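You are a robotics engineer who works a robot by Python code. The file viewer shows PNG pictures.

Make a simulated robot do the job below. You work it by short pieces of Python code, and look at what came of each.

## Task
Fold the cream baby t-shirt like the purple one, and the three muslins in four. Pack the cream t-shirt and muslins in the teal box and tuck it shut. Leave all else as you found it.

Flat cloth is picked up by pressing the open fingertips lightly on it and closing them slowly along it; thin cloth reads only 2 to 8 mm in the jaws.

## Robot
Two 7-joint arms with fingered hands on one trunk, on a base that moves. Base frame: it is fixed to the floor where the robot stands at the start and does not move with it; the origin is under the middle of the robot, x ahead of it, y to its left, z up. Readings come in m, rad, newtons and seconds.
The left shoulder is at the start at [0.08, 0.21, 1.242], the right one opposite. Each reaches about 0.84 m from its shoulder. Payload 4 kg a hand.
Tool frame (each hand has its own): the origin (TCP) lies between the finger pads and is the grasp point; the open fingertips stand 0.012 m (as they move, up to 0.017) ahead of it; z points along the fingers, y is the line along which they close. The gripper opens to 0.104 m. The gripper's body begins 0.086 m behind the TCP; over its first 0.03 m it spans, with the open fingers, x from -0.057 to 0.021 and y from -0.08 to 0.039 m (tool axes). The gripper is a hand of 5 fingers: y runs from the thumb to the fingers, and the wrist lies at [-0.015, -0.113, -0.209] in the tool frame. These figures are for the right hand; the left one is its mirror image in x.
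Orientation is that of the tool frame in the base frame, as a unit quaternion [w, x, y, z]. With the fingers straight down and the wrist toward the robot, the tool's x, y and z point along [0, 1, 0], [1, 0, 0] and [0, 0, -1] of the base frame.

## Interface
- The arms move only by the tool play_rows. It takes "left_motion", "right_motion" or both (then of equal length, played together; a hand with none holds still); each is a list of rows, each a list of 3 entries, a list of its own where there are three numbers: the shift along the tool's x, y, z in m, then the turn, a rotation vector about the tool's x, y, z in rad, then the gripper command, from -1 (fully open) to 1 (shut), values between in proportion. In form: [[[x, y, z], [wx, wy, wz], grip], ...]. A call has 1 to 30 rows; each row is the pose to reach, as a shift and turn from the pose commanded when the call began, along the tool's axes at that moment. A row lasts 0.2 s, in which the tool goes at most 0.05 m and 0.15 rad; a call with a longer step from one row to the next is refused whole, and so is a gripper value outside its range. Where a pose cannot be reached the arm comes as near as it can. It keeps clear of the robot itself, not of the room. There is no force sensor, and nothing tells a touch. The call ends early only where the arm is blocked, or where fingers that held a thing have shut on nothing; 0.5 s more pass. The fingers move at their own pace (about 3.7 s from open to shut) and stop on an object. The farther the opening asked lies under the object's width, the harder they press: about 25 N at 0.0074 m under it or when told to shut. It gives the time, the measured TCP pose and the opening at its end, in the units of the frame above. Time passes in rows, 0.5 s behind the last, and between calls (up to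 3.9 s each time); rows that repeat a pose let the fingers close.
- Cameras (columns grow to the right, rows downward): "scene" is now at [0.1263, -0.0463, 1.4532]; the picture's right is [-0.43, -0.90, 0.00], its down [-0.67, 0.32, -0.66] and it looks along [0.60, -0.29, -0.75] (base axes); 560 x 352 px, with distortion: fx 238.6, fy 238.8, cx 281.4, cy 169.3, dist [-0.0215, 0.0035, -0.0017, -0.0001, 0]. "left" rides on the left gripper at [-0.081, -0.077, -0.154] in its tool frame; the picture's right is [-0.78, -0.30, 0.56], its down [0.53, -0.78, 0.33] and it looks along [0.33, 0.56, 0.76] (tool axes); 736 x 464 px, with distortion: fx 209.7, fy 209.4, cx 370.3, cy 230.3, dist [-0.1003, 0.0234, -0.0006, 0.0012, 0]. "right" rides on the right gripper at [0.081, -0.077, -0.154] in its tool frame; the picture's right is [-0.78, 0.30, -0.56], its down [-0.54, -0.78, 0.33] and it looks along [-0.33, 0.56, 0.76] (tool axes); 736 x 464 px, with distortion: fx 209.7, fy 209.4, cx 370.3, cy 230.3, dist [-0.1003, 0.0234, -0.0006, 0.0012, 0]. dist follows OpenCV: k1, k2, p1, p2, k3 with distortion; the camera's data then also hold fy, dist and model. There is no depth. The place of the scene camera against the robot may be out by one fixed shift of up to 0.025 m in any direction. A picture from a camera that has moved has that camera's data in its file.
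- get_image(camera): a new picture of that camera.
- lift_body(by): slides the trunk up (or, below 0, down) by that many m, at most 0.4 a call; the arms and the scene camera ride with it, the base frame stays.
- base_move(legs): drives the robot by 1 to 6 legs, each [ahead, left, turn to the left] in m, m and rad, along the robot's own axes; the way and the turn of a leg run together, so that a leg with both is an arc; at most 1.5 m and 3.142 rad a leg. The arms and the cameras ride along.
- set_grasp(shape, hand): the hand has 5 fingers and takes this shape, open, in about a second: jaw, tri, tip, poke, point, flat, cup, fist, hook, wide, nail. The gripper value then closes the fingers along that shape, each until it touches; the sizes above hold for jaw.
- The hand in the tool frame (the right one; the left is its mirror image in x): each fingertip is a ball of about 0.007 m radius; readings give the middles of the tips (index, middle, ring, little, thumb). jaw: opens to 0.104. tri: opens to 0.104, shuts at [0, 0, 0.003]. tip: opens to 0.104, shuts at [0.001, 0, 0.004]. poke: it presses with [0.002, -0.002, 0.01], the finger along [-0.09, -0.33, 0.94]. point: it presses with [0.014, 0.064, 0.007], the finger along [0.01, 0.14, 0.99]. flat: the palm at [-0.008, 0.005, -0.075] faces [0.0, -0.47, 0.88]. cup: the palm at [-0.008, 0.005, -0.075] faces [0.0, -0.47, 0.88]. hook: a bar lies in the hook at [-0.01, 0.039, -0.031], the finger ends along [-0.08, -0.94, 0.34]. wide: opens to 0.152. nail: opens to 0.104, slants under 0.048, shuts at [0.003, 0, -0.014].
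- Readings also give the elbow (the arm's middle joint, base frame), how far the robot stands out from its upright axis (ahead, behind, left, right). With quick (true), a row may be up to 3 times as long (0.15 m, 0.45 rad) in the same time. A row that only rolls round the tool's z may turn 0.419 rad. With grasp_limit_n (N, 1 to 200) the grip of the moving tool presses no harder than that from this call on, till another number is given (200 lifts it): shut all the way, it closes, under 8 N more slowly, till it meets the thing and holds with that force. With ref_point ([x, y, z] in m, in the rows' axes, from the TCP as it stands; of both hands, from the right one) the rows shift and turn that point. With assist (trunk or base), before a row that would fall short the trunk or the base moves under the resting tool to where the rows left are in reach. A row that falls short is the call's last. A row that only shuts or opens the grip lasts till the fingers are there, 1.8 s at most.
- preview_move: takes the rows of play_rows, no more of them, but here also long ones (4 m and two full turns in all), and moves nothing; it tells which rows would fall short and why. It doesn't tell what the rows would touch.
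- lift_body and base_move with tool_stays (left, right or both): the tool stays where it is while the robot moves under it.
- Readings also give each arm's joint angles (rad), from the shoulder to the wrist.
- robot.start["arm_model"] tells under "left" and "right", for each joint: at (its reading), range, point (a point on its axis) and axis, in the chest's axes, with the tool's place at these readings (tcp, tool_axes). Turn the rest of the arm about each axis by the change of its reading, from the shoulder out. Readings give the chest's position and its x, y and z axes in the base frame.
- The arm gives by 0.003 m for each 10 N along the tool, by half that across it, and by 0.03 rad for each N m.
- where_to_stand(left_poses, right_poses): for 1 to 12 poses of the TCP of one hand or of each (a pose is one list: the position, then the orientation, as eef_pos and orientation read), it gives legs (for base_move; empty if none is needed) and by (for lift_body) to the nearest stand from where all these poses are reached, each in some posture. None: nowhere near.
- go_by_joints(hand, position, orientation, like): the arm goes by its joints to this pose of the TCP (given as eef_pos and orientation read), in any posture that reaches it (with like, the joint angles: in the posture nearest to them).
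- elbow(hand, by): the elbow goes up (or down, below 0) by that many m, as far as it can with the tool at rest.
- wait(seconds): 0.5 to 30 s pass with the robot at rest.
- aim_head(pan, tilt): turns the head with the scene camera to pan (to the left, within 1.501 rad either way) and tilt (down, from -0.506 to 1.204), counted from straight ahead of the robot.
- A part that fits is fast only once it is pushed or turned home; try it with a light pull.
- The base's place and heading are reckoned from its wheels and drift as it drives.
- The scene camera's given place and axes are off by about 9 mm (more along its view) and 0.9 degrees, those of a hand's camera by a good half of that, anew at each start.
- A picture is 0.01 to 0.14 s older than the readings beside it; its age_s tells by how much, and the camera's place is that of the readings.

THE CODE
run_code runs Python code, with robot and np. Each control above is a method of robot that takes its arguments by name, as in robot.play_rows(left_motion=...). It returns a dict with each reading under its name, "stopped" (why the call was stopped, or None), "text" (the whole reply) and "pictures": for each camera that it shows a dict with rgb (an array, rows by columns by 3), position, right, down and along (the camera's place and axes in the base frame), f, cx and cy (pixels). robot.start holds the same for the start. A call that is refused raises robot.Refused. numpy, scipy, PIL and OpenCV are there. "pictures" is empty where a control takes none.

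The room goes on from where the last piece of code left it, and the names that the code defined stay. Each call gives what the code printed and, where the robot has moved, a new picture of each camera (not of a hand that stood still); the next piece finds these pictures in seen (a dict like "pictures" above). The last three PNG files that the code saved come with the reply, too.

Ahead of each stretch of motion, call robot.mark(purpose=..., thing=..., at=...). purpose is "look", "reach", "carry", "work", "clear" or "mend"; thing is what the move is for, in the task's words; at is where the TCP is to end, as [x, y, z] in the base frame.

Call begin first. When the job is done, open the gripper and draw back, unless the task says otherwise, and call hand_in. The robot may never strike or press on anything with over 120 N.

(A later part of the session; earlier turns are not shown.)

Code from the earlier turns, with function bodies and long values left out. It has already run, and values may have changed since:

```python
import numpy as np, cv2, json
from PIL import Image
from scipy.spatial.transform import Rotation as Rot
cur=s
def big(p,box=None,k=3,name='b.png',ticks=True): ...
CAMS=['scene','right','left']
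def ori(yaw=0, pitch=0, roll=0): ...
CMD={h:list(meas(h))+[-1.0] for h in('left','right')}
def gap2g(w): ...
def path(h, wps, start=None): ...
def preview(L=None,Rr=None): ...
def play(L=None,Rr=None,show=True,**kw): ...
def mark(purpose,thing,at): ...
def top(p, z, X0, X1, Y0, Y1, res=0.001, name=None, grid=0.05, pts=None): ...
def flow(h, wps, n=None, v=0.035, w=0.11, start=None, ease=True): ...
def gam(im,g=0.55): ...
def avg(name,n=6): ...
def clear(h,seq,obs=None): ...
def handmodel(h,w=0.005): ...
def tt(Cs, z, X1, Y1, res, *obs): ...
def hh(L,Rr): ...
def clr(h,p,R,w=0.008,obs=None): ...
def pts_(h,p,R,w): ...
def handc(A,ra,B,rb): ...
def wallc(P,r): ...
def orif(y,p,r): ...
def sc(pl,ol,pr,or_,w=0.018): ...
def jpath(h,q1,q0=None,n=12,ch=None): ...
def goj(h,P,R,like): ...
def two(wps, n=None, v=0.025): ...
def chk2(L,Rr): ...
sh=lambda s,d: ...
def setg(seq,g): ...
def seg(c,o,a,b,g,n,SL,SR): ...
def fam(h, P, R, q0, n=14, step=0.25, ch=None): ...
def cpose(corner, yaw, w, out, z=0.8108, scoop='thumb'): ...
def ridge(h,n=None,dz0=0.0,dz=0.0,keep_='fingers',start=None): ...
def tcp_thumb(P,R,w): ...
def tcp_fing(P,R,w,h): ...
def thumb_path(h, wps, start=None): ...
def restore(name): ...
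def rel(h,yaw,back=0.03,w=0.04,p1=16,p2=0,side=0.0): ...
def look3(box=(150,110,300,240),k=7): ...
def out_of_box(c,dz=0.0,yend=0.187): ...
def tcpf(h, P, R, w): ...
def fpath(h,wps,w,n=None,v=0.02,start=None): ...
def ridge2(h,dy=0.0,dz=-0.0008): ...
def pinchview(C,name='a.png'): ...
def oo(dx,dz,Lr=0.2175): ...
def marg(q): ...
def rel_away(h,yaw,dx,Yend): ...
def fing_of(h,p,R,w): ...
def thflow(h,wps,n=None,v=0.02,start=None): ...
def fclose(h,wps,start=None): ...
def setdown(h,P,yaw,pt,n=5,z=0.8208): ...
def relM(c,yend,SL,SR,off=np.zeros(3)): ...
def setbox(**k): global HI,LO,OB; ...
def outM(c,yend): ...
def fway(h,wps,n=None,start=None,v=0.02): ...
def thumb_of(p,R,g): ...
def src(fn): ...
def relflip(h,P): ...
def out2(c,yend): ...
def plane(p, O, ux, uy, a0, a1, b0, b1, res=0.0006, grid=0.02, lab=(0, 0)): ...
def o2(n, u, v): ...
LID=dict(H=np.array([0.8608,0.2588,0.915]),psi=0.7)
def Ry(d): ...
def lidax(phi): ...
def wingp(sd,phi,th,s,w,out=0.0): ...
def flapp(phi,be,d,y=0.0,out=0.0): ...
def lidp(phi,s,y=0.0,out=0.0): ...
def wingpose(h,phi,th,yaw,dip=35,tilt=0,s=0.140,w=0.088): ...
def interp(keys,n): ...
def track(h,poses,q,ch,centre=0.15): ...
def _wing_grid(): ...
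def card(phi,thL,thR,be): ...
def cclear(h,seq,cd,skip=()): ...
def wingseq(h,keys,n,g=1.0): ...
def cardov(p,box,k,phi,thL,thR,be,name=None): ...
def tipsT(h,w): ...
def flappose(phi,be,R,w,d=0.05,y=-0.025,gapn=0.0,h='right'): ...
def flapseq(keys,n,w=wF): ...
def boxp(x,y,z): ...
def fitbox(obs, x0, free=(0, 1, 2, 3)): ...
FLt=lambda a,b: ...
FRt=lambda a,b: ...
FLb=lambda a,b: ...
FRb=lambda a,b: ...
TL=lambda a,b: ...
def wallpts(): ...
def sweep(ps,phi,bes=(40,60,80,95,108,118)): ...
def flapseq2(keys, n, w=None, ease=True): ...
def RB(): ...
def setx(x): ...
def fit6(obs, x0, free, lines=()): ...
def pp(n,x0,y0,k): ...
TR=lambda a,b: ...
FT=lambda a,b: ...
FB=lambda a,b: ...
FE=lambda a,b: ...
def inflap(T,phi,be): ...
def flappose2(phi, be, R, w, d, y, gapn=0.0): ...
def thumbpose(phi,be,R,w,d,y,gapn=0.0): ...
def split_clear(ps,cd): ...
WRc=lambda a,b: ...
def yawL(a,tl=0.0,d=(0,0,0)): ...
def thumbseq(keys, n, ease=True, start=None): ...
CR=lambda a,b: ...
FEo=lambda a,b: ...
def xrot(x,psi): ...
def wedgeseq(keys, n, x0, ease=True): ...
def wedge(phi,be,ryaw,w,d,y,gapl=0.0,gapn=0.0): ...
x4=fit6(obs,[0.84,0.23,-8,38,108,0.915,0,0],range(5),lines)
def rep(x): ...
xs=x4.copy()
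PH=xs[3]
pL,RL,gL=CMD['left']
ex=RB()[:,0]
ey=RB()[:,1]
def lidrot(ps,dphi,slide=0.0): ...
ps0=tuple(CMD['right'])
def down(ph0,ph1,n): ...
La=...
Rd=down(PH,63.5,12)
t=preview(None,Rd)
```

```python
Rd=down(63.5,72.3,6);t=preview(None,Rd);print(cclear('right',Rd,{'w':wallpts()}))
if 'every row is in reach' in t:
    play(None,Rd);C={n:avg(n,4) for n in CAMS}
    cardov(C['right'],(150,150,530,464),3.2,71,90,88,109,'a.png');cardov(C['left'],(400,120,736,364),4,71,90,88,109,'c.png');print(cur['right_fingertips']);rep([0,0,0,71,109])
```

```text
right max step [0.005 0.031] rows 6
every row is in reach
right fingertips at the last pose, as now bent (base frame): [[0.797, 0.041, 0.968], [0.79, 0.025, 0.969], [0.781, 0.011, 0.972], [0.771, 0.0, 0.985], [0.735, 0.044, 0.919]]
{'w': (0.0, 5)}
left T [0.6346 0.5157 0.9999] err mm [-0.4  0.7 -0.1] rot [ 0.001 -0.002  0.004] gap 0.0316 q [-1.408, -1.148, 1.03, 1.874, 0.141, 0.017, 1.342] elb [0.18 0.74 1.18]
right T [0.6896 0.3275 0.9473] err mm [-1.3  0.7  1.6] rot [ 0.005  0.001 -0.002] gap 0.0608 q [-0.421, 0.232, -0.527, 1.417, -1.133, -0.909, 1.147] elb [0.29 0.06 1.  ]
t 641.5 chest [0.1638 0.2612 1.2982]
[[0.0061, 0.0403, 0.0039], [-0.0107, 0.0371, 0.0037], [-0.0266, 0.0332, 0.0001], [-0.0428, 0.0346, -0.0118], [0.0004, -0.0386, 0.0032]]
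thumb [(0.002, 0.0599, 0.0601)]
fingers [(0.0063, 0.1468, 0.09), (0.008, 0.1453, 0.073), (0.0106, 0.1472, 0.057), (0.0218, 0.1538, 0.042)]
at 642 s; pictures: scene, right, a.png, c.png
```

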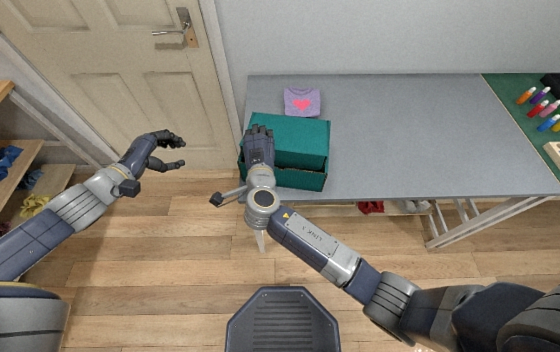

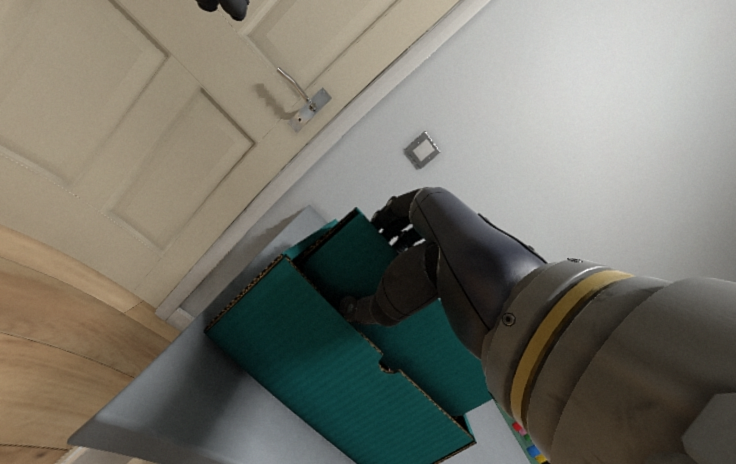

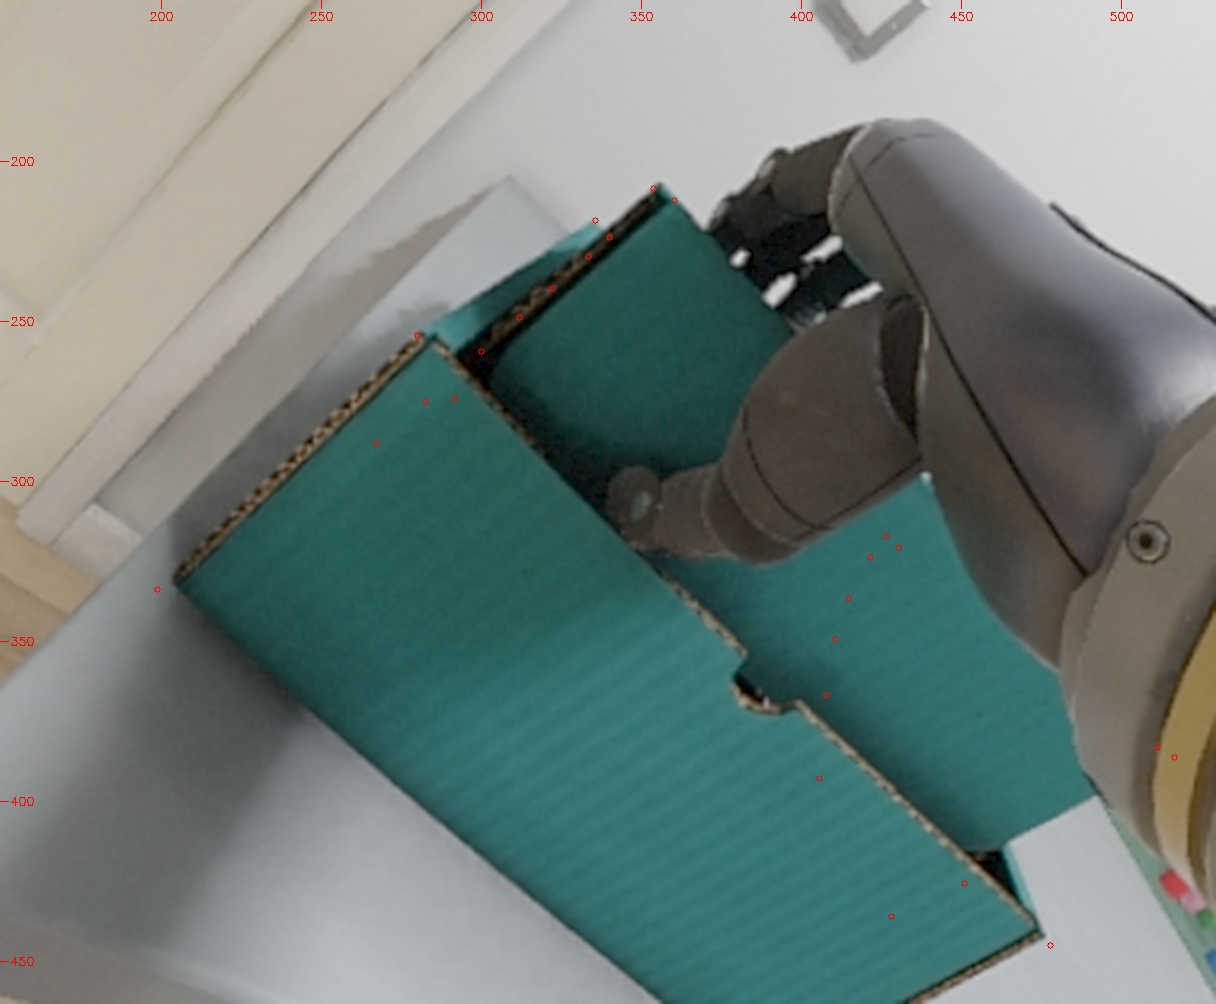

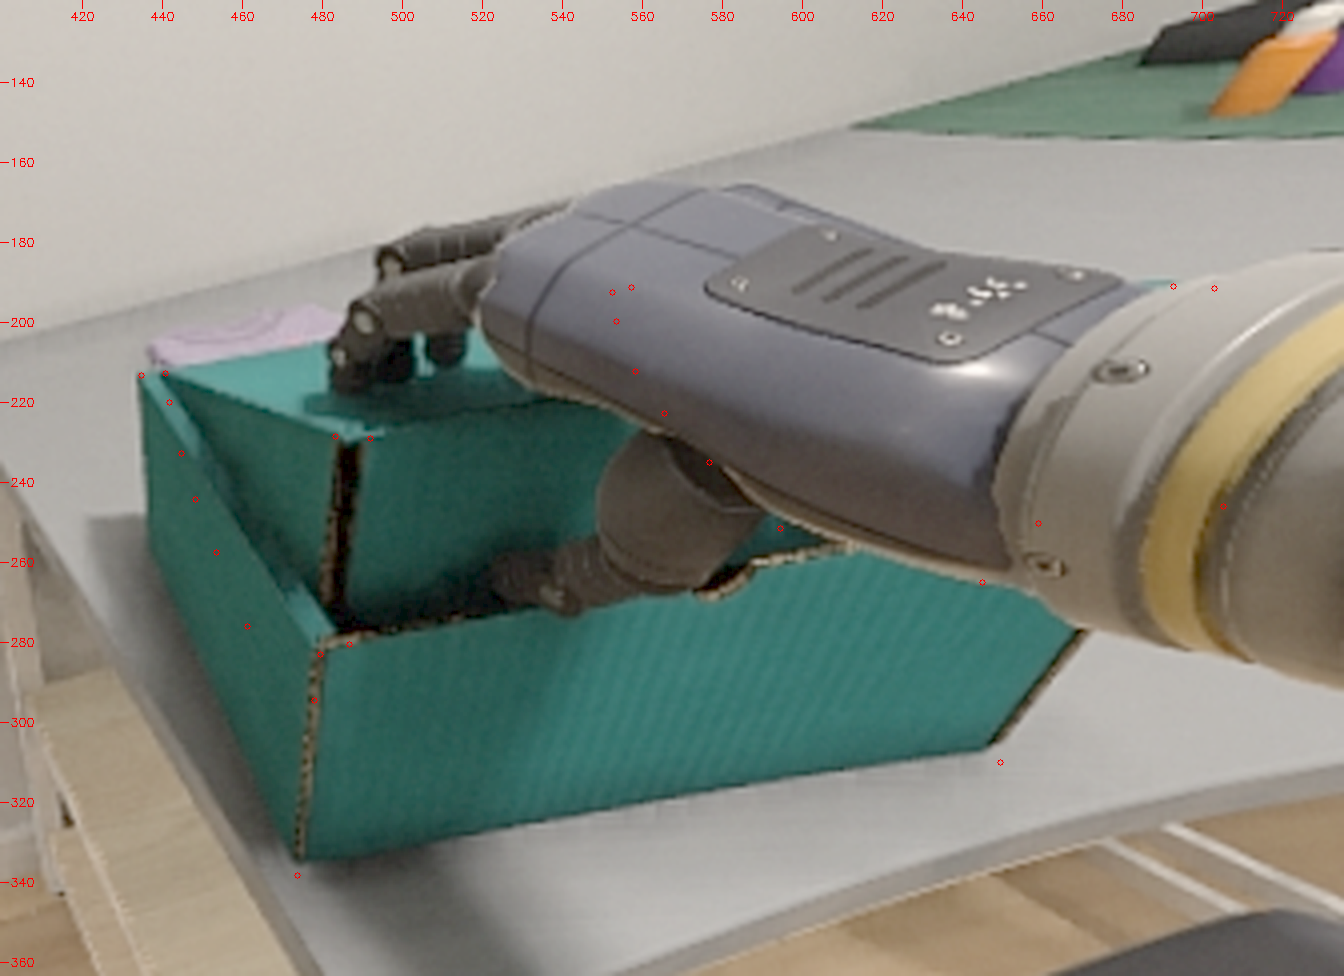

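```python
p0,R0_,g0=CMD['right'];w0=(1-g0)/2*0.104;Ic=p0+R0_@tipsT('right',w0)[0];loc=RB().T@(Ic-LID['H']);Rl=RB().T@R0_
yaw0=np.degrees(np.arctan2(Rl[1,1],Rl[0,1]));pt0=np.degrees(np.arcsin(Rl[2,1]));O=lidp(71,0);print(w0,yaw0,pt0,loc,(Ic-O)@(lidp(71,0,0,1)-O),(Ic-O)@(lidp(71,1)-O))
def presspose(phi,pt,w,s,y,out,ry=8):
    R=RB()@ori(ry,pt);return lidp(phi,s,y,out)-R@tipsT('right',w)[0],R,gap2g(w)
s0=float((Ic-O)@(lidp(71,1)-O));o0=float((Ic-O)@(lidp(71,0,0,1)-O));y0=float(loc[1])
wps=[presspose(72,32,0.064,s0,y0,o0,11),presspose(74,24,0.072,s0,y0,o0,9),presspose(79,19,0.08,s0,y0,o0),presspose(85,16,0.08,s0,y0,o0)]
Rd=flow('right',wps,n=14);t=preview(None,Rd);print([cclear('right',[ps],{'w':wallpts()}).get('w',(9,))[0] for ps in Rd],hh(None,Rd))
if 'every row is in reach' in t and cclear('right',Rd[2:],{'w':wallpts()})['w'][0]>0.002:
    play(None,Rd);C={n:avg(n,4) for n in CAMS}
    cardov(C['right'],(150,150,530,464),3.2,84,90,88,95,'a.png');cardov(C['left'],(400,120,736,364),4,84,90,88,95,'c.png');print(cur['right_fingertips']);rep([0,0,0,84,95])
```

```text
0.060000000000000005 23.858336747143202 39.54662183912393 [-0.1381  0.0886  0.0505] 0.0028230204755844085 0.14699192827378404
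right max step [0.007 0.046] rows 14
every row is in reach
right fingertips at the last pose, as now bent (base frame): [[0.782, 0.048, 0.929], [0.772, 0.034, 0.928], [0.762, 0.021, 0.931], [0.754, 0.007, 0.943], [0.71, 0.074, 0.908]]
[0.0, 0.0, -0.0, -0.001, -0.002, -0.002, -0.001, 0.002, 0.006, 0.01, 0.015, 0.02, 0.023, 0.024] (0.086, 10)
at 642 s; pictures: scene
```

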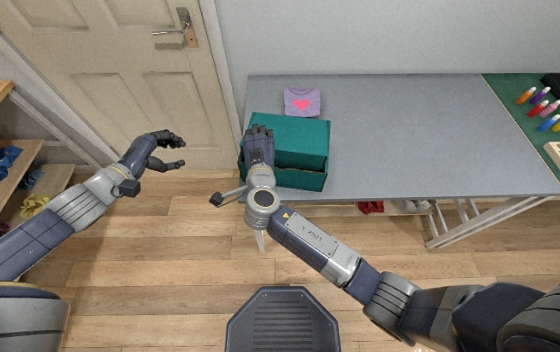

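```python
wps=[presspose(71.3,30,0.060,s0,y0,o0,22),presspose(72.3,21,0.064,s0,y0,o0,19),presspose(74.5,14,0.076,s0,y0,o0,16),presspose(79.5,13,0.08,s0,y0,o0,15),presspose(85,14,0.08,s0,y0,o0,14)]
Rd=flow('right',wps,n=15);t=preview(None,Rd);cl=[cclear('right',[ps],{'w':wallpts()}).get('w',(9,))[0] for ps in Rd];print(cl,hh(None,Rd))
if 'every row is in reach' in t and min(cl[2:])>0.002:
    play(None,Rd);C={n:avg(n,4) for n in CAMS}
    cardov(C['right'],(150,150,530,464),3.2,84,90,88,95,'a.png');cardov(C['left'],(400,120,736,364),4,84,90,88,95,'c.png');print(cur['right_fingertips']);rep([0,0,0,84,95])
```

```text
right max step [0.012 0.054] rows 15
every row is in reach
right fingertips at the last pose, as now bent (base frame): [[0.782, 0.047, 0.929], [0.774, 0.032, 0.928], [0.764, 0.018, 0.931], [0.758, 0.003, 0.944], [0.707, 0.066, 0.911]]
[0.001, 0.002, 0.003, 0.004, 0.005, 0.005, 0.006, 0.008, 0.01, 0.013, 0.016, 0.019, 0.021, 0.022, 0.023] (0.097, 12)
left T [0.6349 0.5158 0.9998] err mm [-0.1  0.8 -0.2] rot [ 0.004 -0.002  0.003] gap 0.0316 q [-1.408, -1.148, 1.028, 1.874, 0.141, 0.019, 1.342] elb [0.18 0.74 1.18]
right T [0.6657 0.3318 0.9246] err mm [-0.6  0.7  2. ] rot [-0.001  0.    -0.006] gap 0.08 q [-0.428, 0.358, -0.449, 1.485, -0.492, -1.18, 0.852] elb [0.33 0.08 1.01]
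t 645.0 chest [0.1644 0.2611 1.2982]
[[0.0062, 0.048, 0.0049], [-0.0112, 0.0505, 0.0046], [-0.0264, 0.0473, -0.0001], [-0.0423, 0.0492, -0.0143], [-0.0004, -0.0485, 0.0023]]
thumb [(0.0356, 0.026, 0.0602)]
fingers [(0.0012, 0.1467, 0.09), (0.0028, 0.1403, 0.074), (0.0065, 0.141, 0.058), (0.021, 0.1401, 0.042)]
at 645 s; pictures: scene, right, a.png, c.png
```

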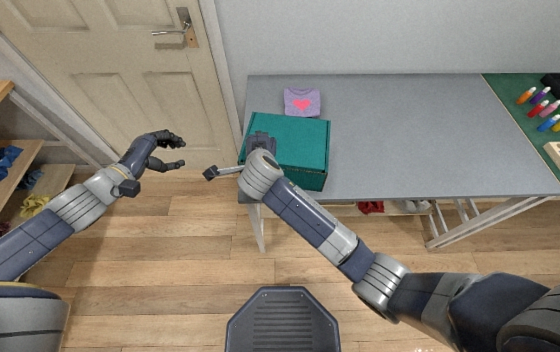

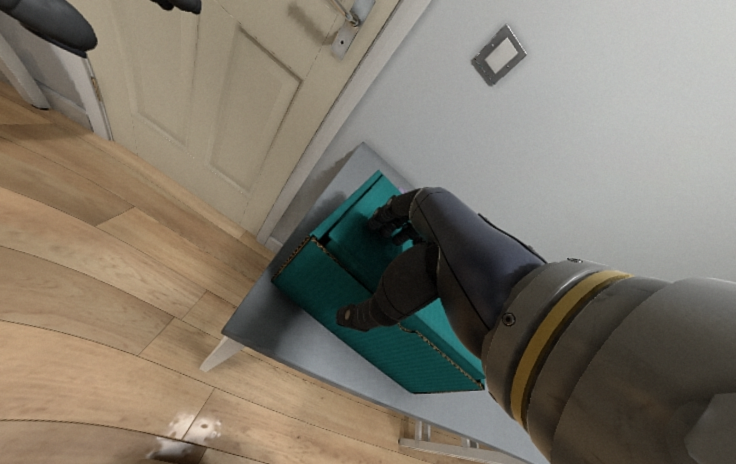

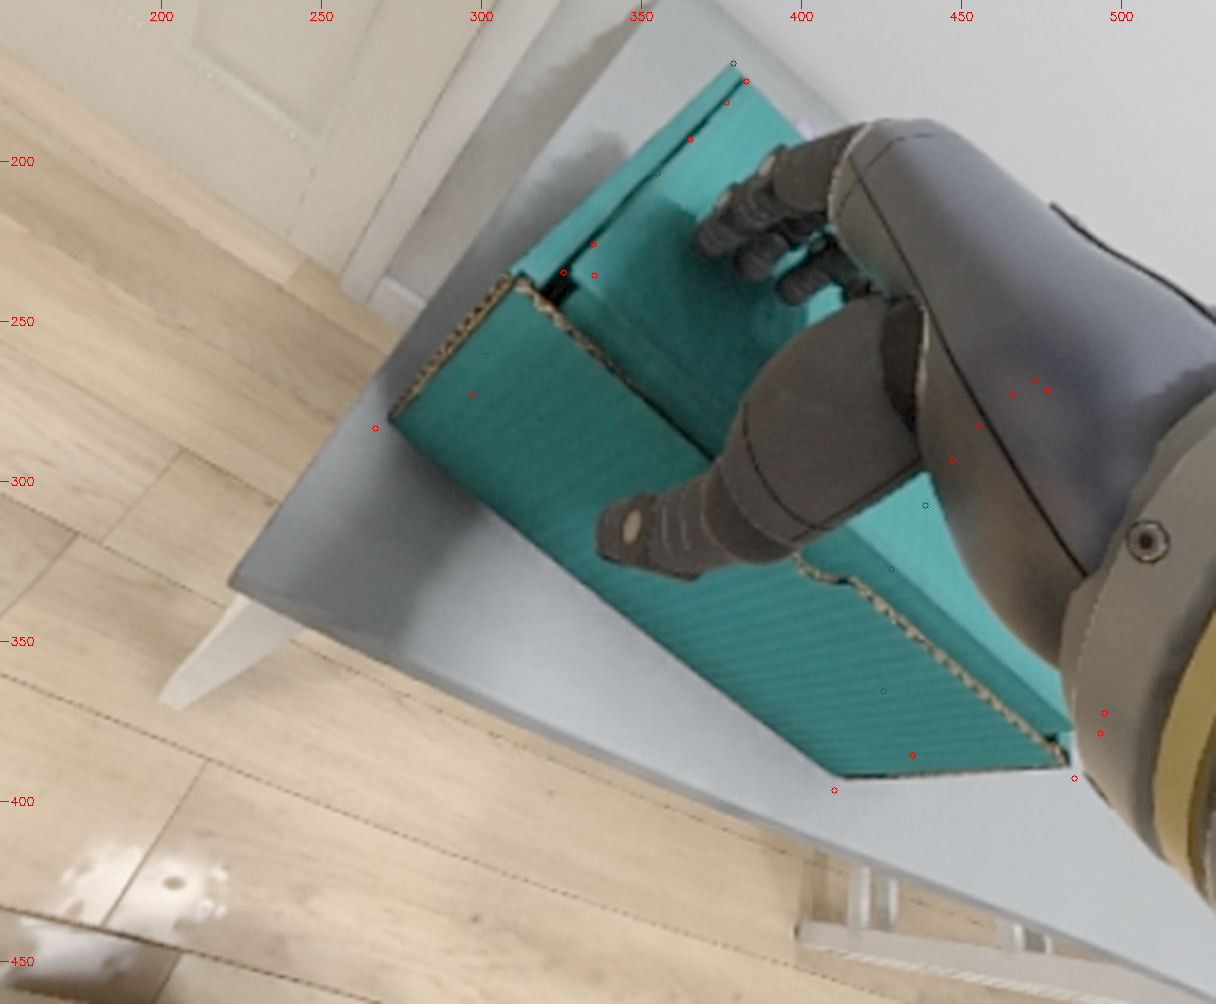

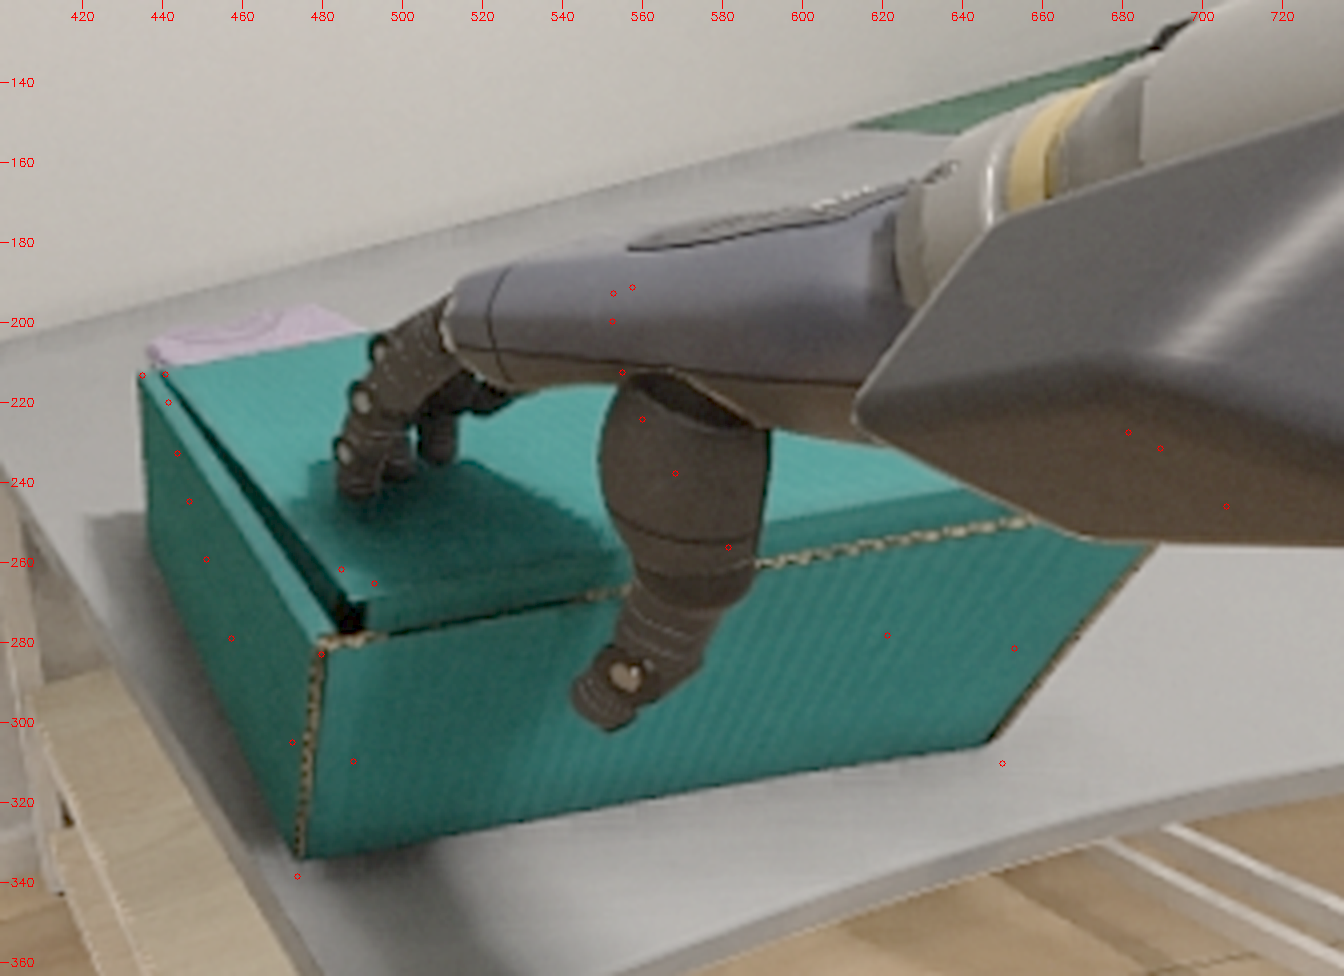

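```python
Rd=flow('right',[presspose(89.3,13,0.08,s0,y0,o0,13)],n=6);print(cclear('right',Rd,{'w':wallpts()}))
play(None,Rd);C={n:avg(n,4) for n in CAMS}
cardov(C['right'],(240,130,530,420),4,90,90,88,90,'a.png');cardov(C['left'],(400,160,736,364),4,90,90,88,90,'c.png');print(cur['right_fingertips']);rep([0,0,0,90,90])
```

```text
{'w': (0.023, 0)}
left T [0.6348 0.5158 0.9998] err mm [-0.2  0.8 -0.2] rot [ 0.004 -0.002  0.003] gap 0.0316 q [-1.408, -1.148, 1.028, 1.874, 0.141, 0.017, 1.342] elb [0.18 0.74 1.18]
right T [0.6646 0.3324 0.9136] err mm [-0.7  0.4  1.1] rot [-0.002 -0.004 -0.003] gap 0.0778 q [-0.44, 0.363, -0.447, 1.45, -0.501, -1.185, 0.888] elb [0.33 0.08 1.01]
t 646.8 chest [0.1642 0.2612 1.2982]
[[0.0065, 0.0471, 0.004], [-0.0107, 0.046, 0.0031], [-0.0264, 0.0473, -0.0001], [-0.0423, 0.0492, -0.0143], [-0.0004, -0.0485, 0.0023]]
thumb [(0.0366, 0.0147, 0.0616)]
fingers [(0.0054, 0.1477, 0.09), (0.0061, 0.145, 0.073), (0.0096, 0.1409, 0.057), (0.0239, 0.1387, 0.042)]
at 647 s; pictures: scene, right, a.png, c.png
```

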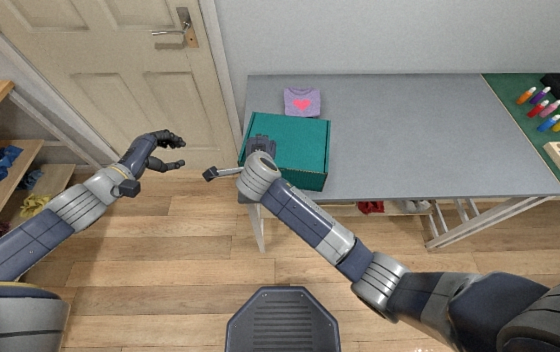

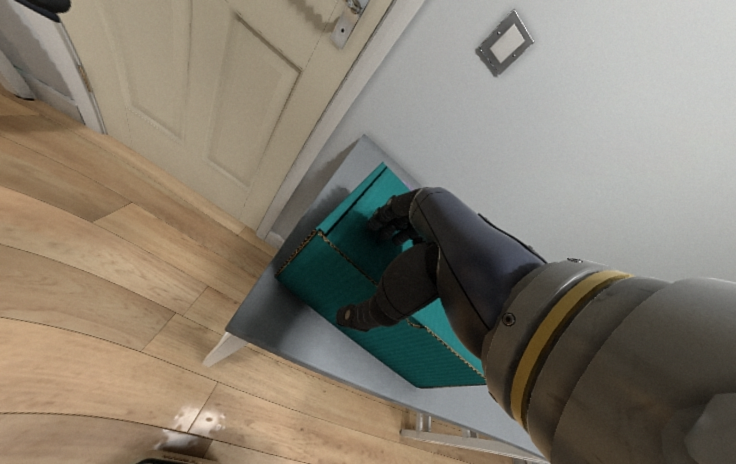

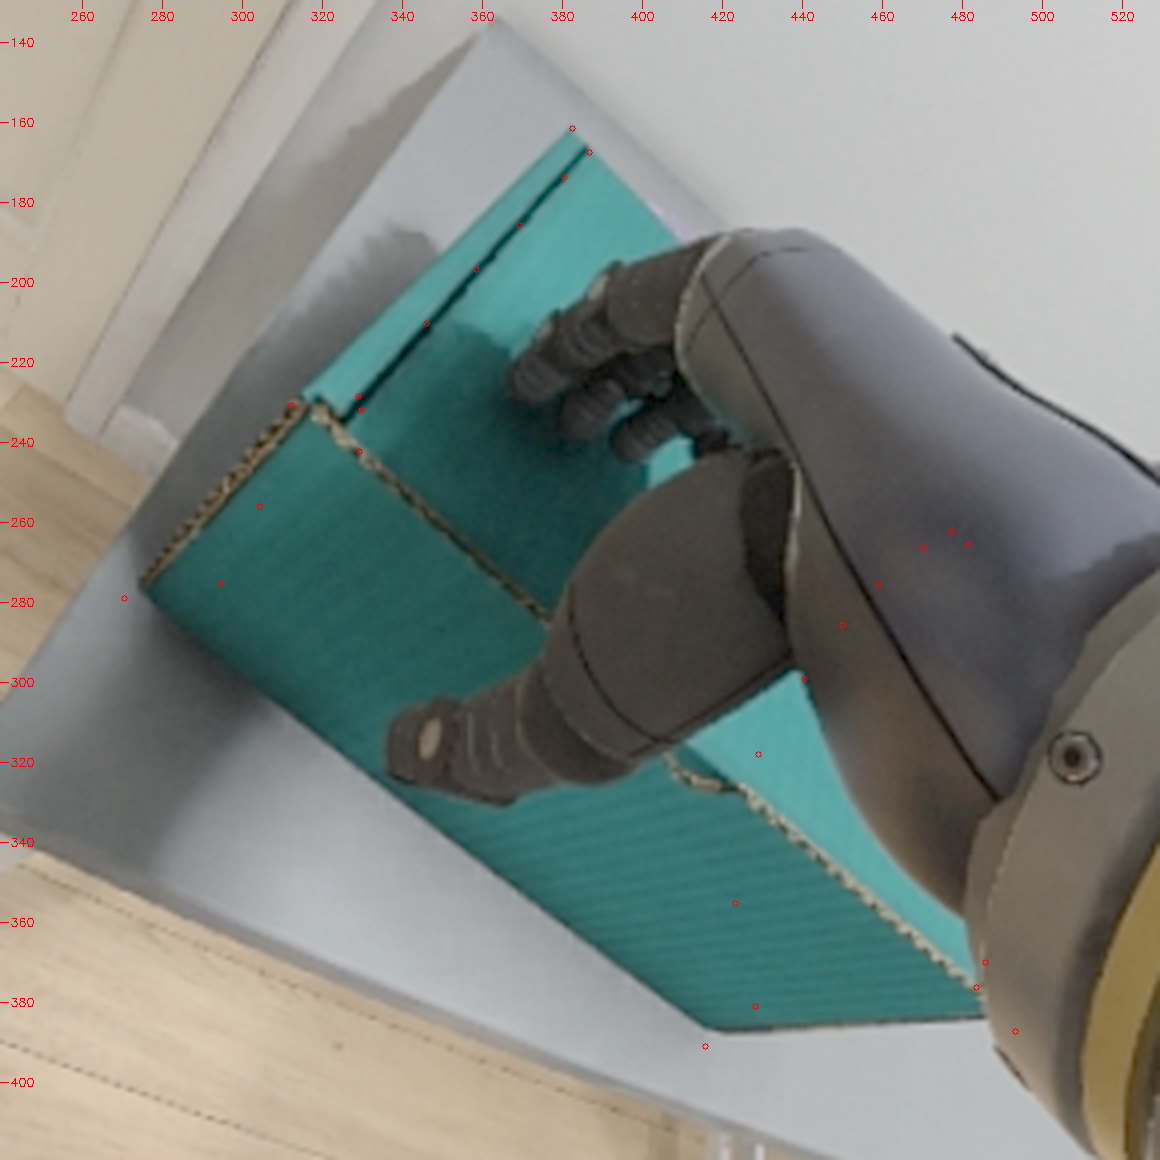

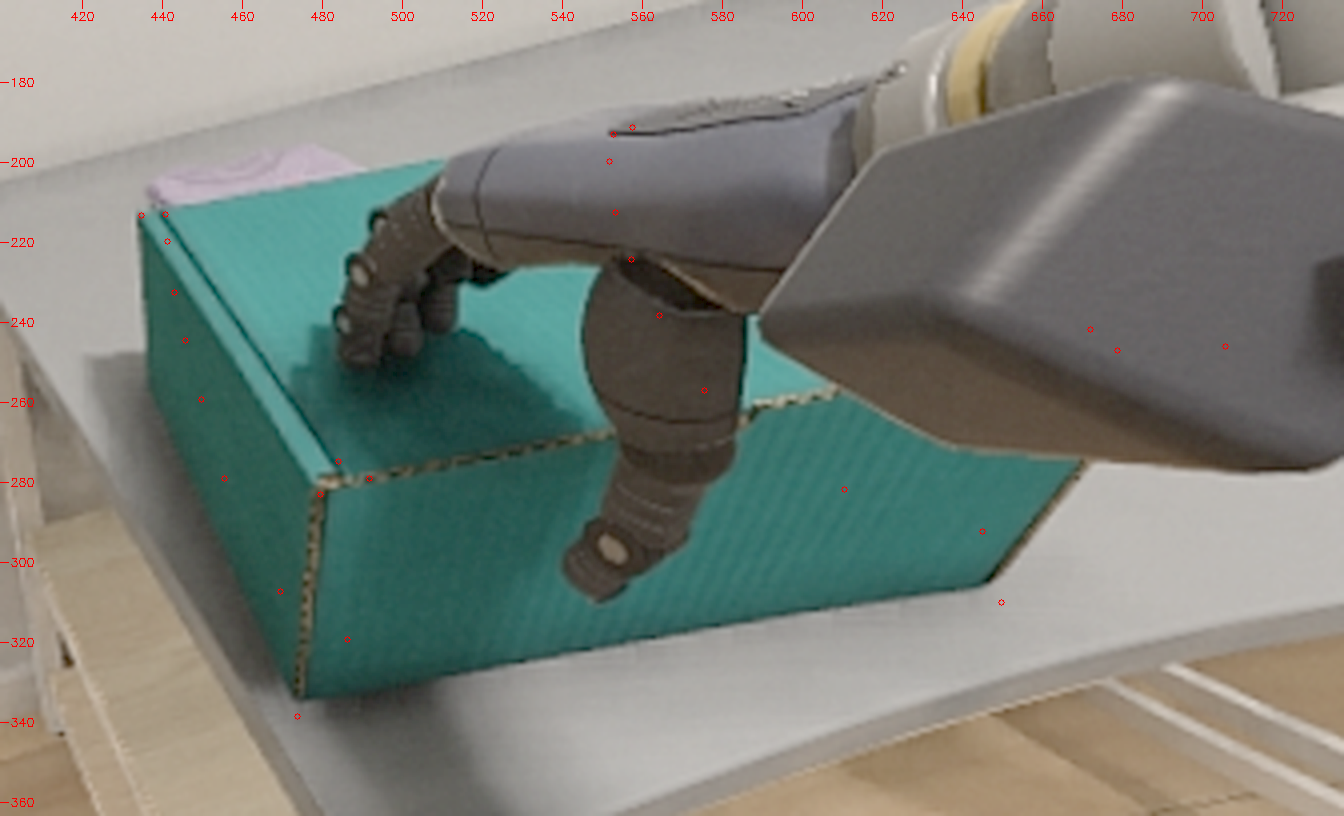

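```python
LID['H'][0]+=0.001
def wallpush(gapx,y=-0.108,z=-0.03,pt=36,w=0.09,ry=9):
    R=RB()@ori(ry,pt);return boxp(-0.2045-0.007-gapx,y,z)-R@np.array([0,-w/2-0.0075,0.003]),R,gap2g(w)
pA=wallpush(0.012);p0,R0_,g0=CMD['right']
Rd=flow('right',[(p0+[0,-0.004,0.016],None,None),((p0+pA[0])/2+[-0.004,0,0.014],RB()@ori(11,26),gap2g(0.086)),pA],n=13)
t=preview(None,Rd);cd=card(90,90,88,90);print([cclear('right',[ps],{'w':wallpts(),'lid':cd['lid']}) for ps in Rd[::2]],cclear('right',[wallpush(0)],{'w':wallpts(),'lid':cd['lid']}),pA[0])
if 'every row is in reach' in t:
    mark('mend','teal box, push it back square',wallpush(-0.035)[0]);play(None,Rd);C={n:avg(n,4) for n in CAMS}
    cardov(C['right'],(140,60,530,420),3.2,90,90,88,90,'a.png');cardov(C['left'],(400,160,736,364),4,90,90,88,90,'c.png');cardov(C['scene'],(215,75,375,215),7,90,90,88,90,'b.png')
```

```text
right max step [0.021 0.048] rows 13
every row is in reach
right fingertips at the last pose, as now bent (base frame): [[0.697, -0.108, 0.944], [0.689, -0.123, 0.944], [0.683, -0.138, 0.947], [0.67, -0.148, 0.96], [0.623, -0.084, 0.889]]
[{'w': (0.025, 0), 'lid': (0.007, 0)}, {'w': (0.024, 0), 'lid': (0.015, 0)}, {'w': (0.025, 0), 'lid': (0.02, 0)}, {'w': (0.024, 0), 'lid': (0.024, 0)}, {'w': (0.02, 0), 'lid': (0.026, 0)}, {'w': (0.016, 0), 'lid': (0.024, 0)}, {'w': (0.015, 0), 'lid': (0.022, 0)}] {'w': (0.005, 0), 'lid': (0.019, 0)} [0.6457 0.1591 0.9183]
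left T [0.6349 0.5157 0.9997] err mm [-0.1  0.7 -0.3] rot [ 0.004 -0.002  0.003] gap 0.0316 q [-1.41, -1.148, 1.03, 1.871, 0.141, 0.019, 1.342] elb [0.18 0.74 1.18]
right T [0.6456 0.1595 0.9198] err mm [-0.1  0.4  1.5] rot [ 0.001  0.002 -0.006] gap 0.0883 q [-0.166, -0.246, -0.236, 1.778, -1.007, -0.469, 1.016] elb [0.15 0.03 1.01]
t 649.9 chest [0.1637 0.2606 1.2982]
at 650 s; pictures: scene, right, a.png, c.png, b.png
```

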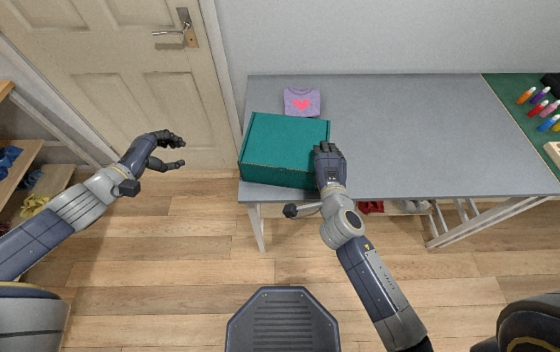

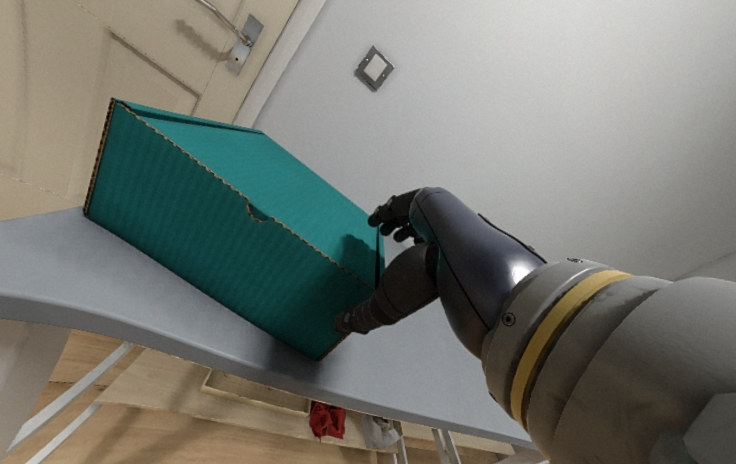

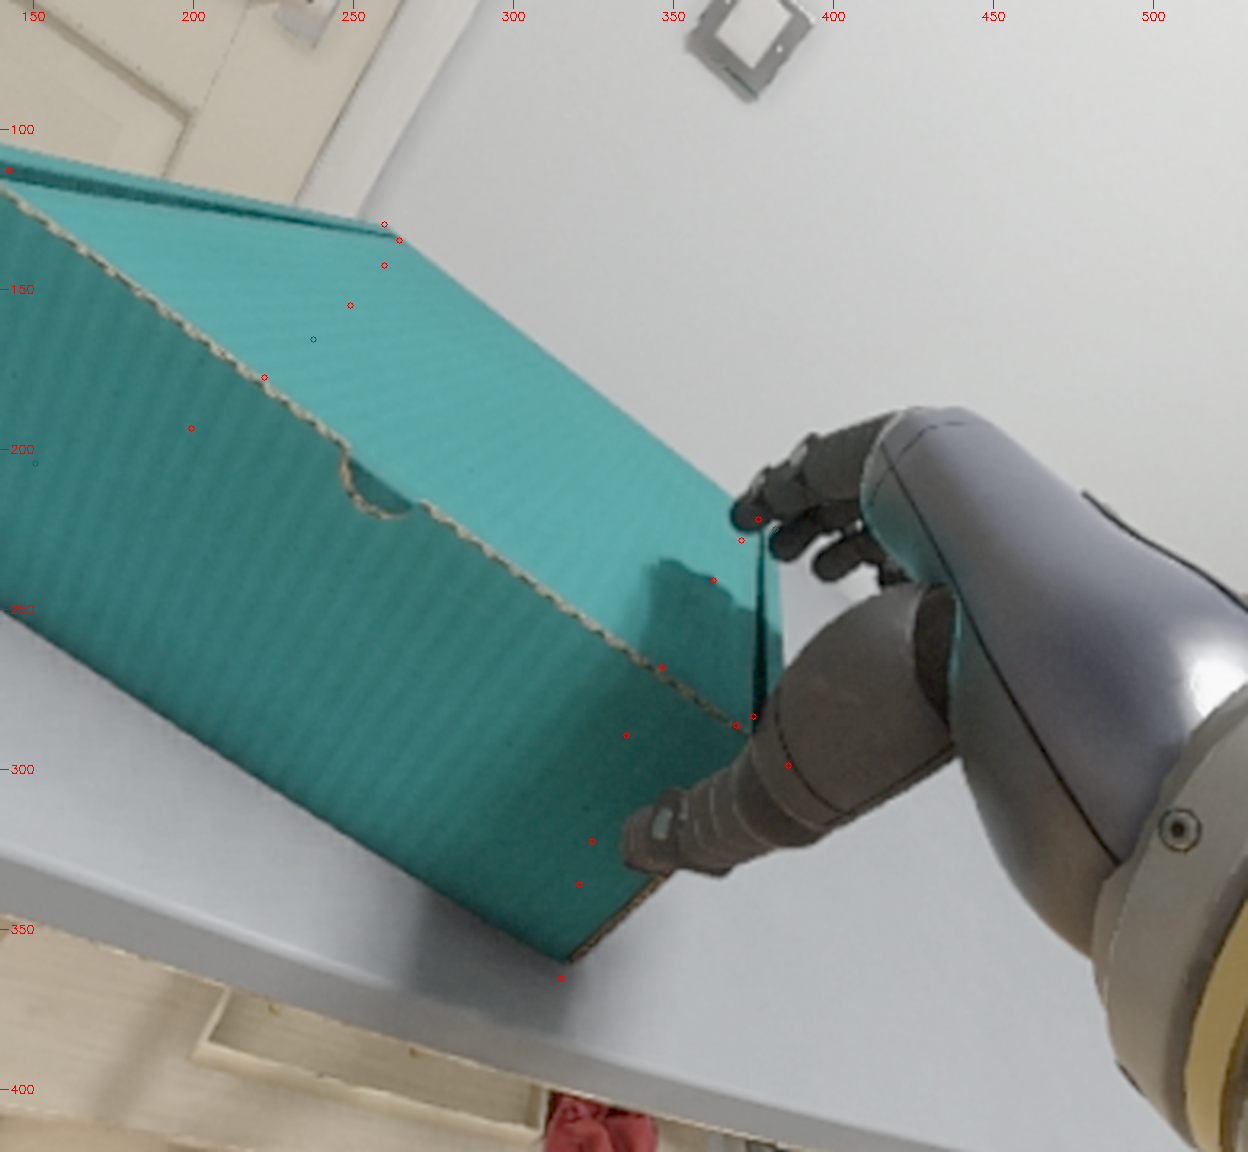

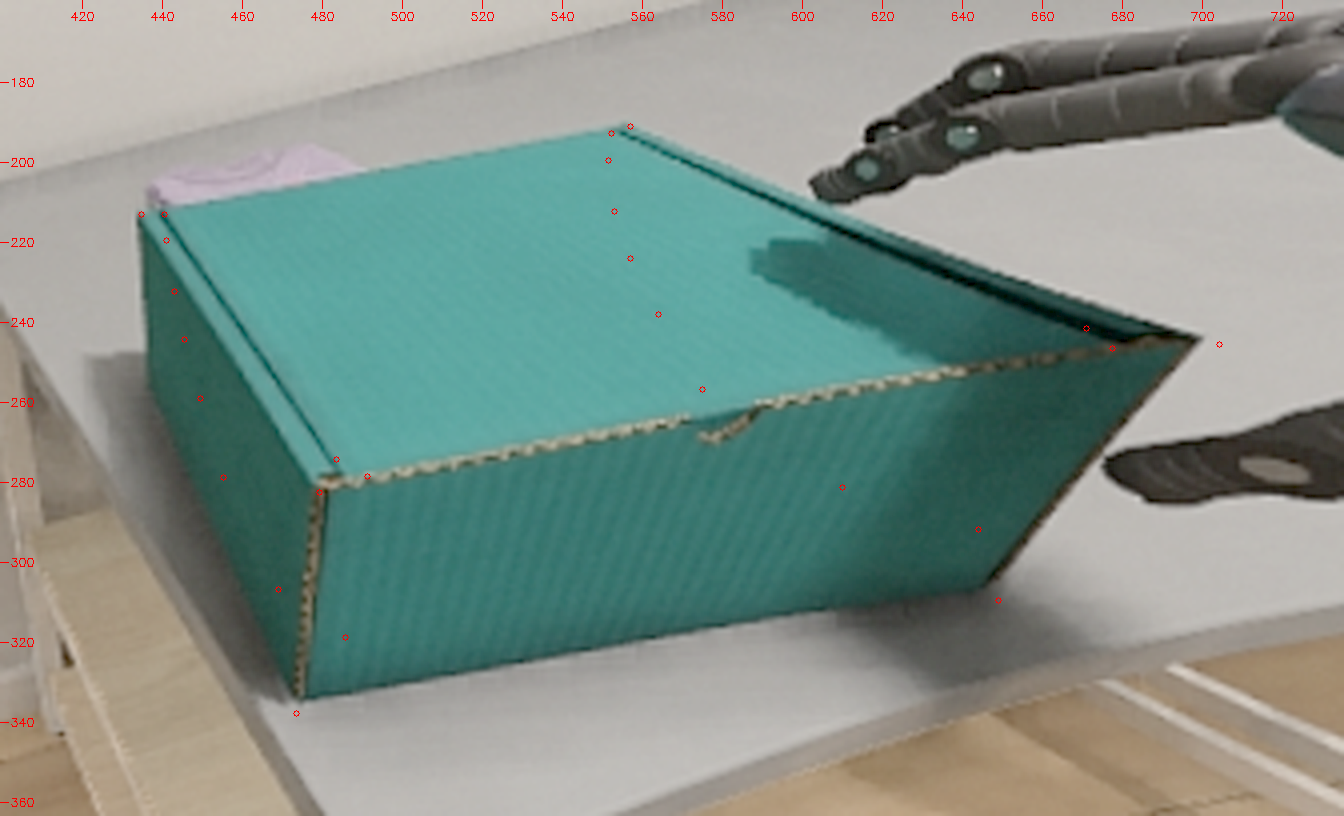

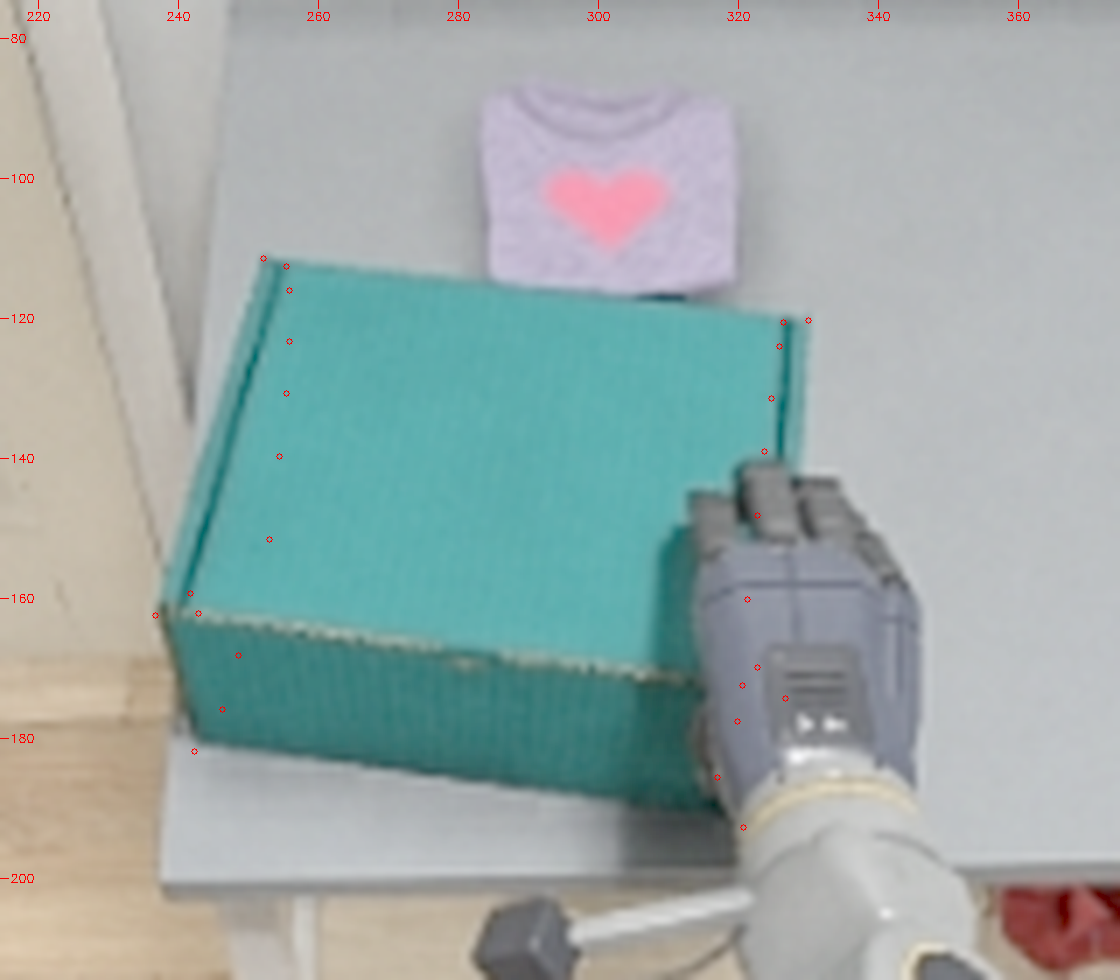

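```python
p0,R0_,g0=CMD['right']
Rd=flow('right',[(p0+[0.017,-0.003,0],None,None),(p0+[0.048,-0.014,0],None,None)],n=10);t=preview(None,Rd)
if 'every row is in reach' in t:
    play(None,Rd);C={n:avg(n,4) for n in CAMS}
    Image.fromarray(top(C['scene'],0.916,0.58,0.94,0.06,0.44,0.0005,grid=0.02)).save('a.png');Image.fromarray(gam(big(C['left'],(380,150,736,400),3.6,None))).save('c.png')
```

```text
right max step [0.006 0.   ] rows 10
every row is in reach
right fingertips at the last pose, as now bent (base frame): [[0.74, -0.14, 0.947], [0.734, -0.156, 0.947], [0.725, -0.171, 0.95], [0.71, -0.181, 0.962], [0.659, -0.113, 0.886]]
left T [0.6347 0.5157 0.9999] err mm [-0.3  0.7 -0.1] rot [ 0.004 -0.002  0.003] gap 0.0316 q [-1.408, -1.15, 1.028, 1.873, 0.141, 0.019, 1.342] elb [0.18 0.74 1.18]
right T [0.6936 0.1459 0.9196] err mm [-0.1  0.7  1.3] rot [ 0.     0.001 -0.005] gap 0.0893 q [-0.155, -0.105, -0.162, 1.676, -0.806, -0.429, 0.836] elb [0.19 0.04 1.  ]
t 652.4 chest [0.1639 0.2606 1.2982]
at 652 s; pictures: scene, right, a.png, c.png
```

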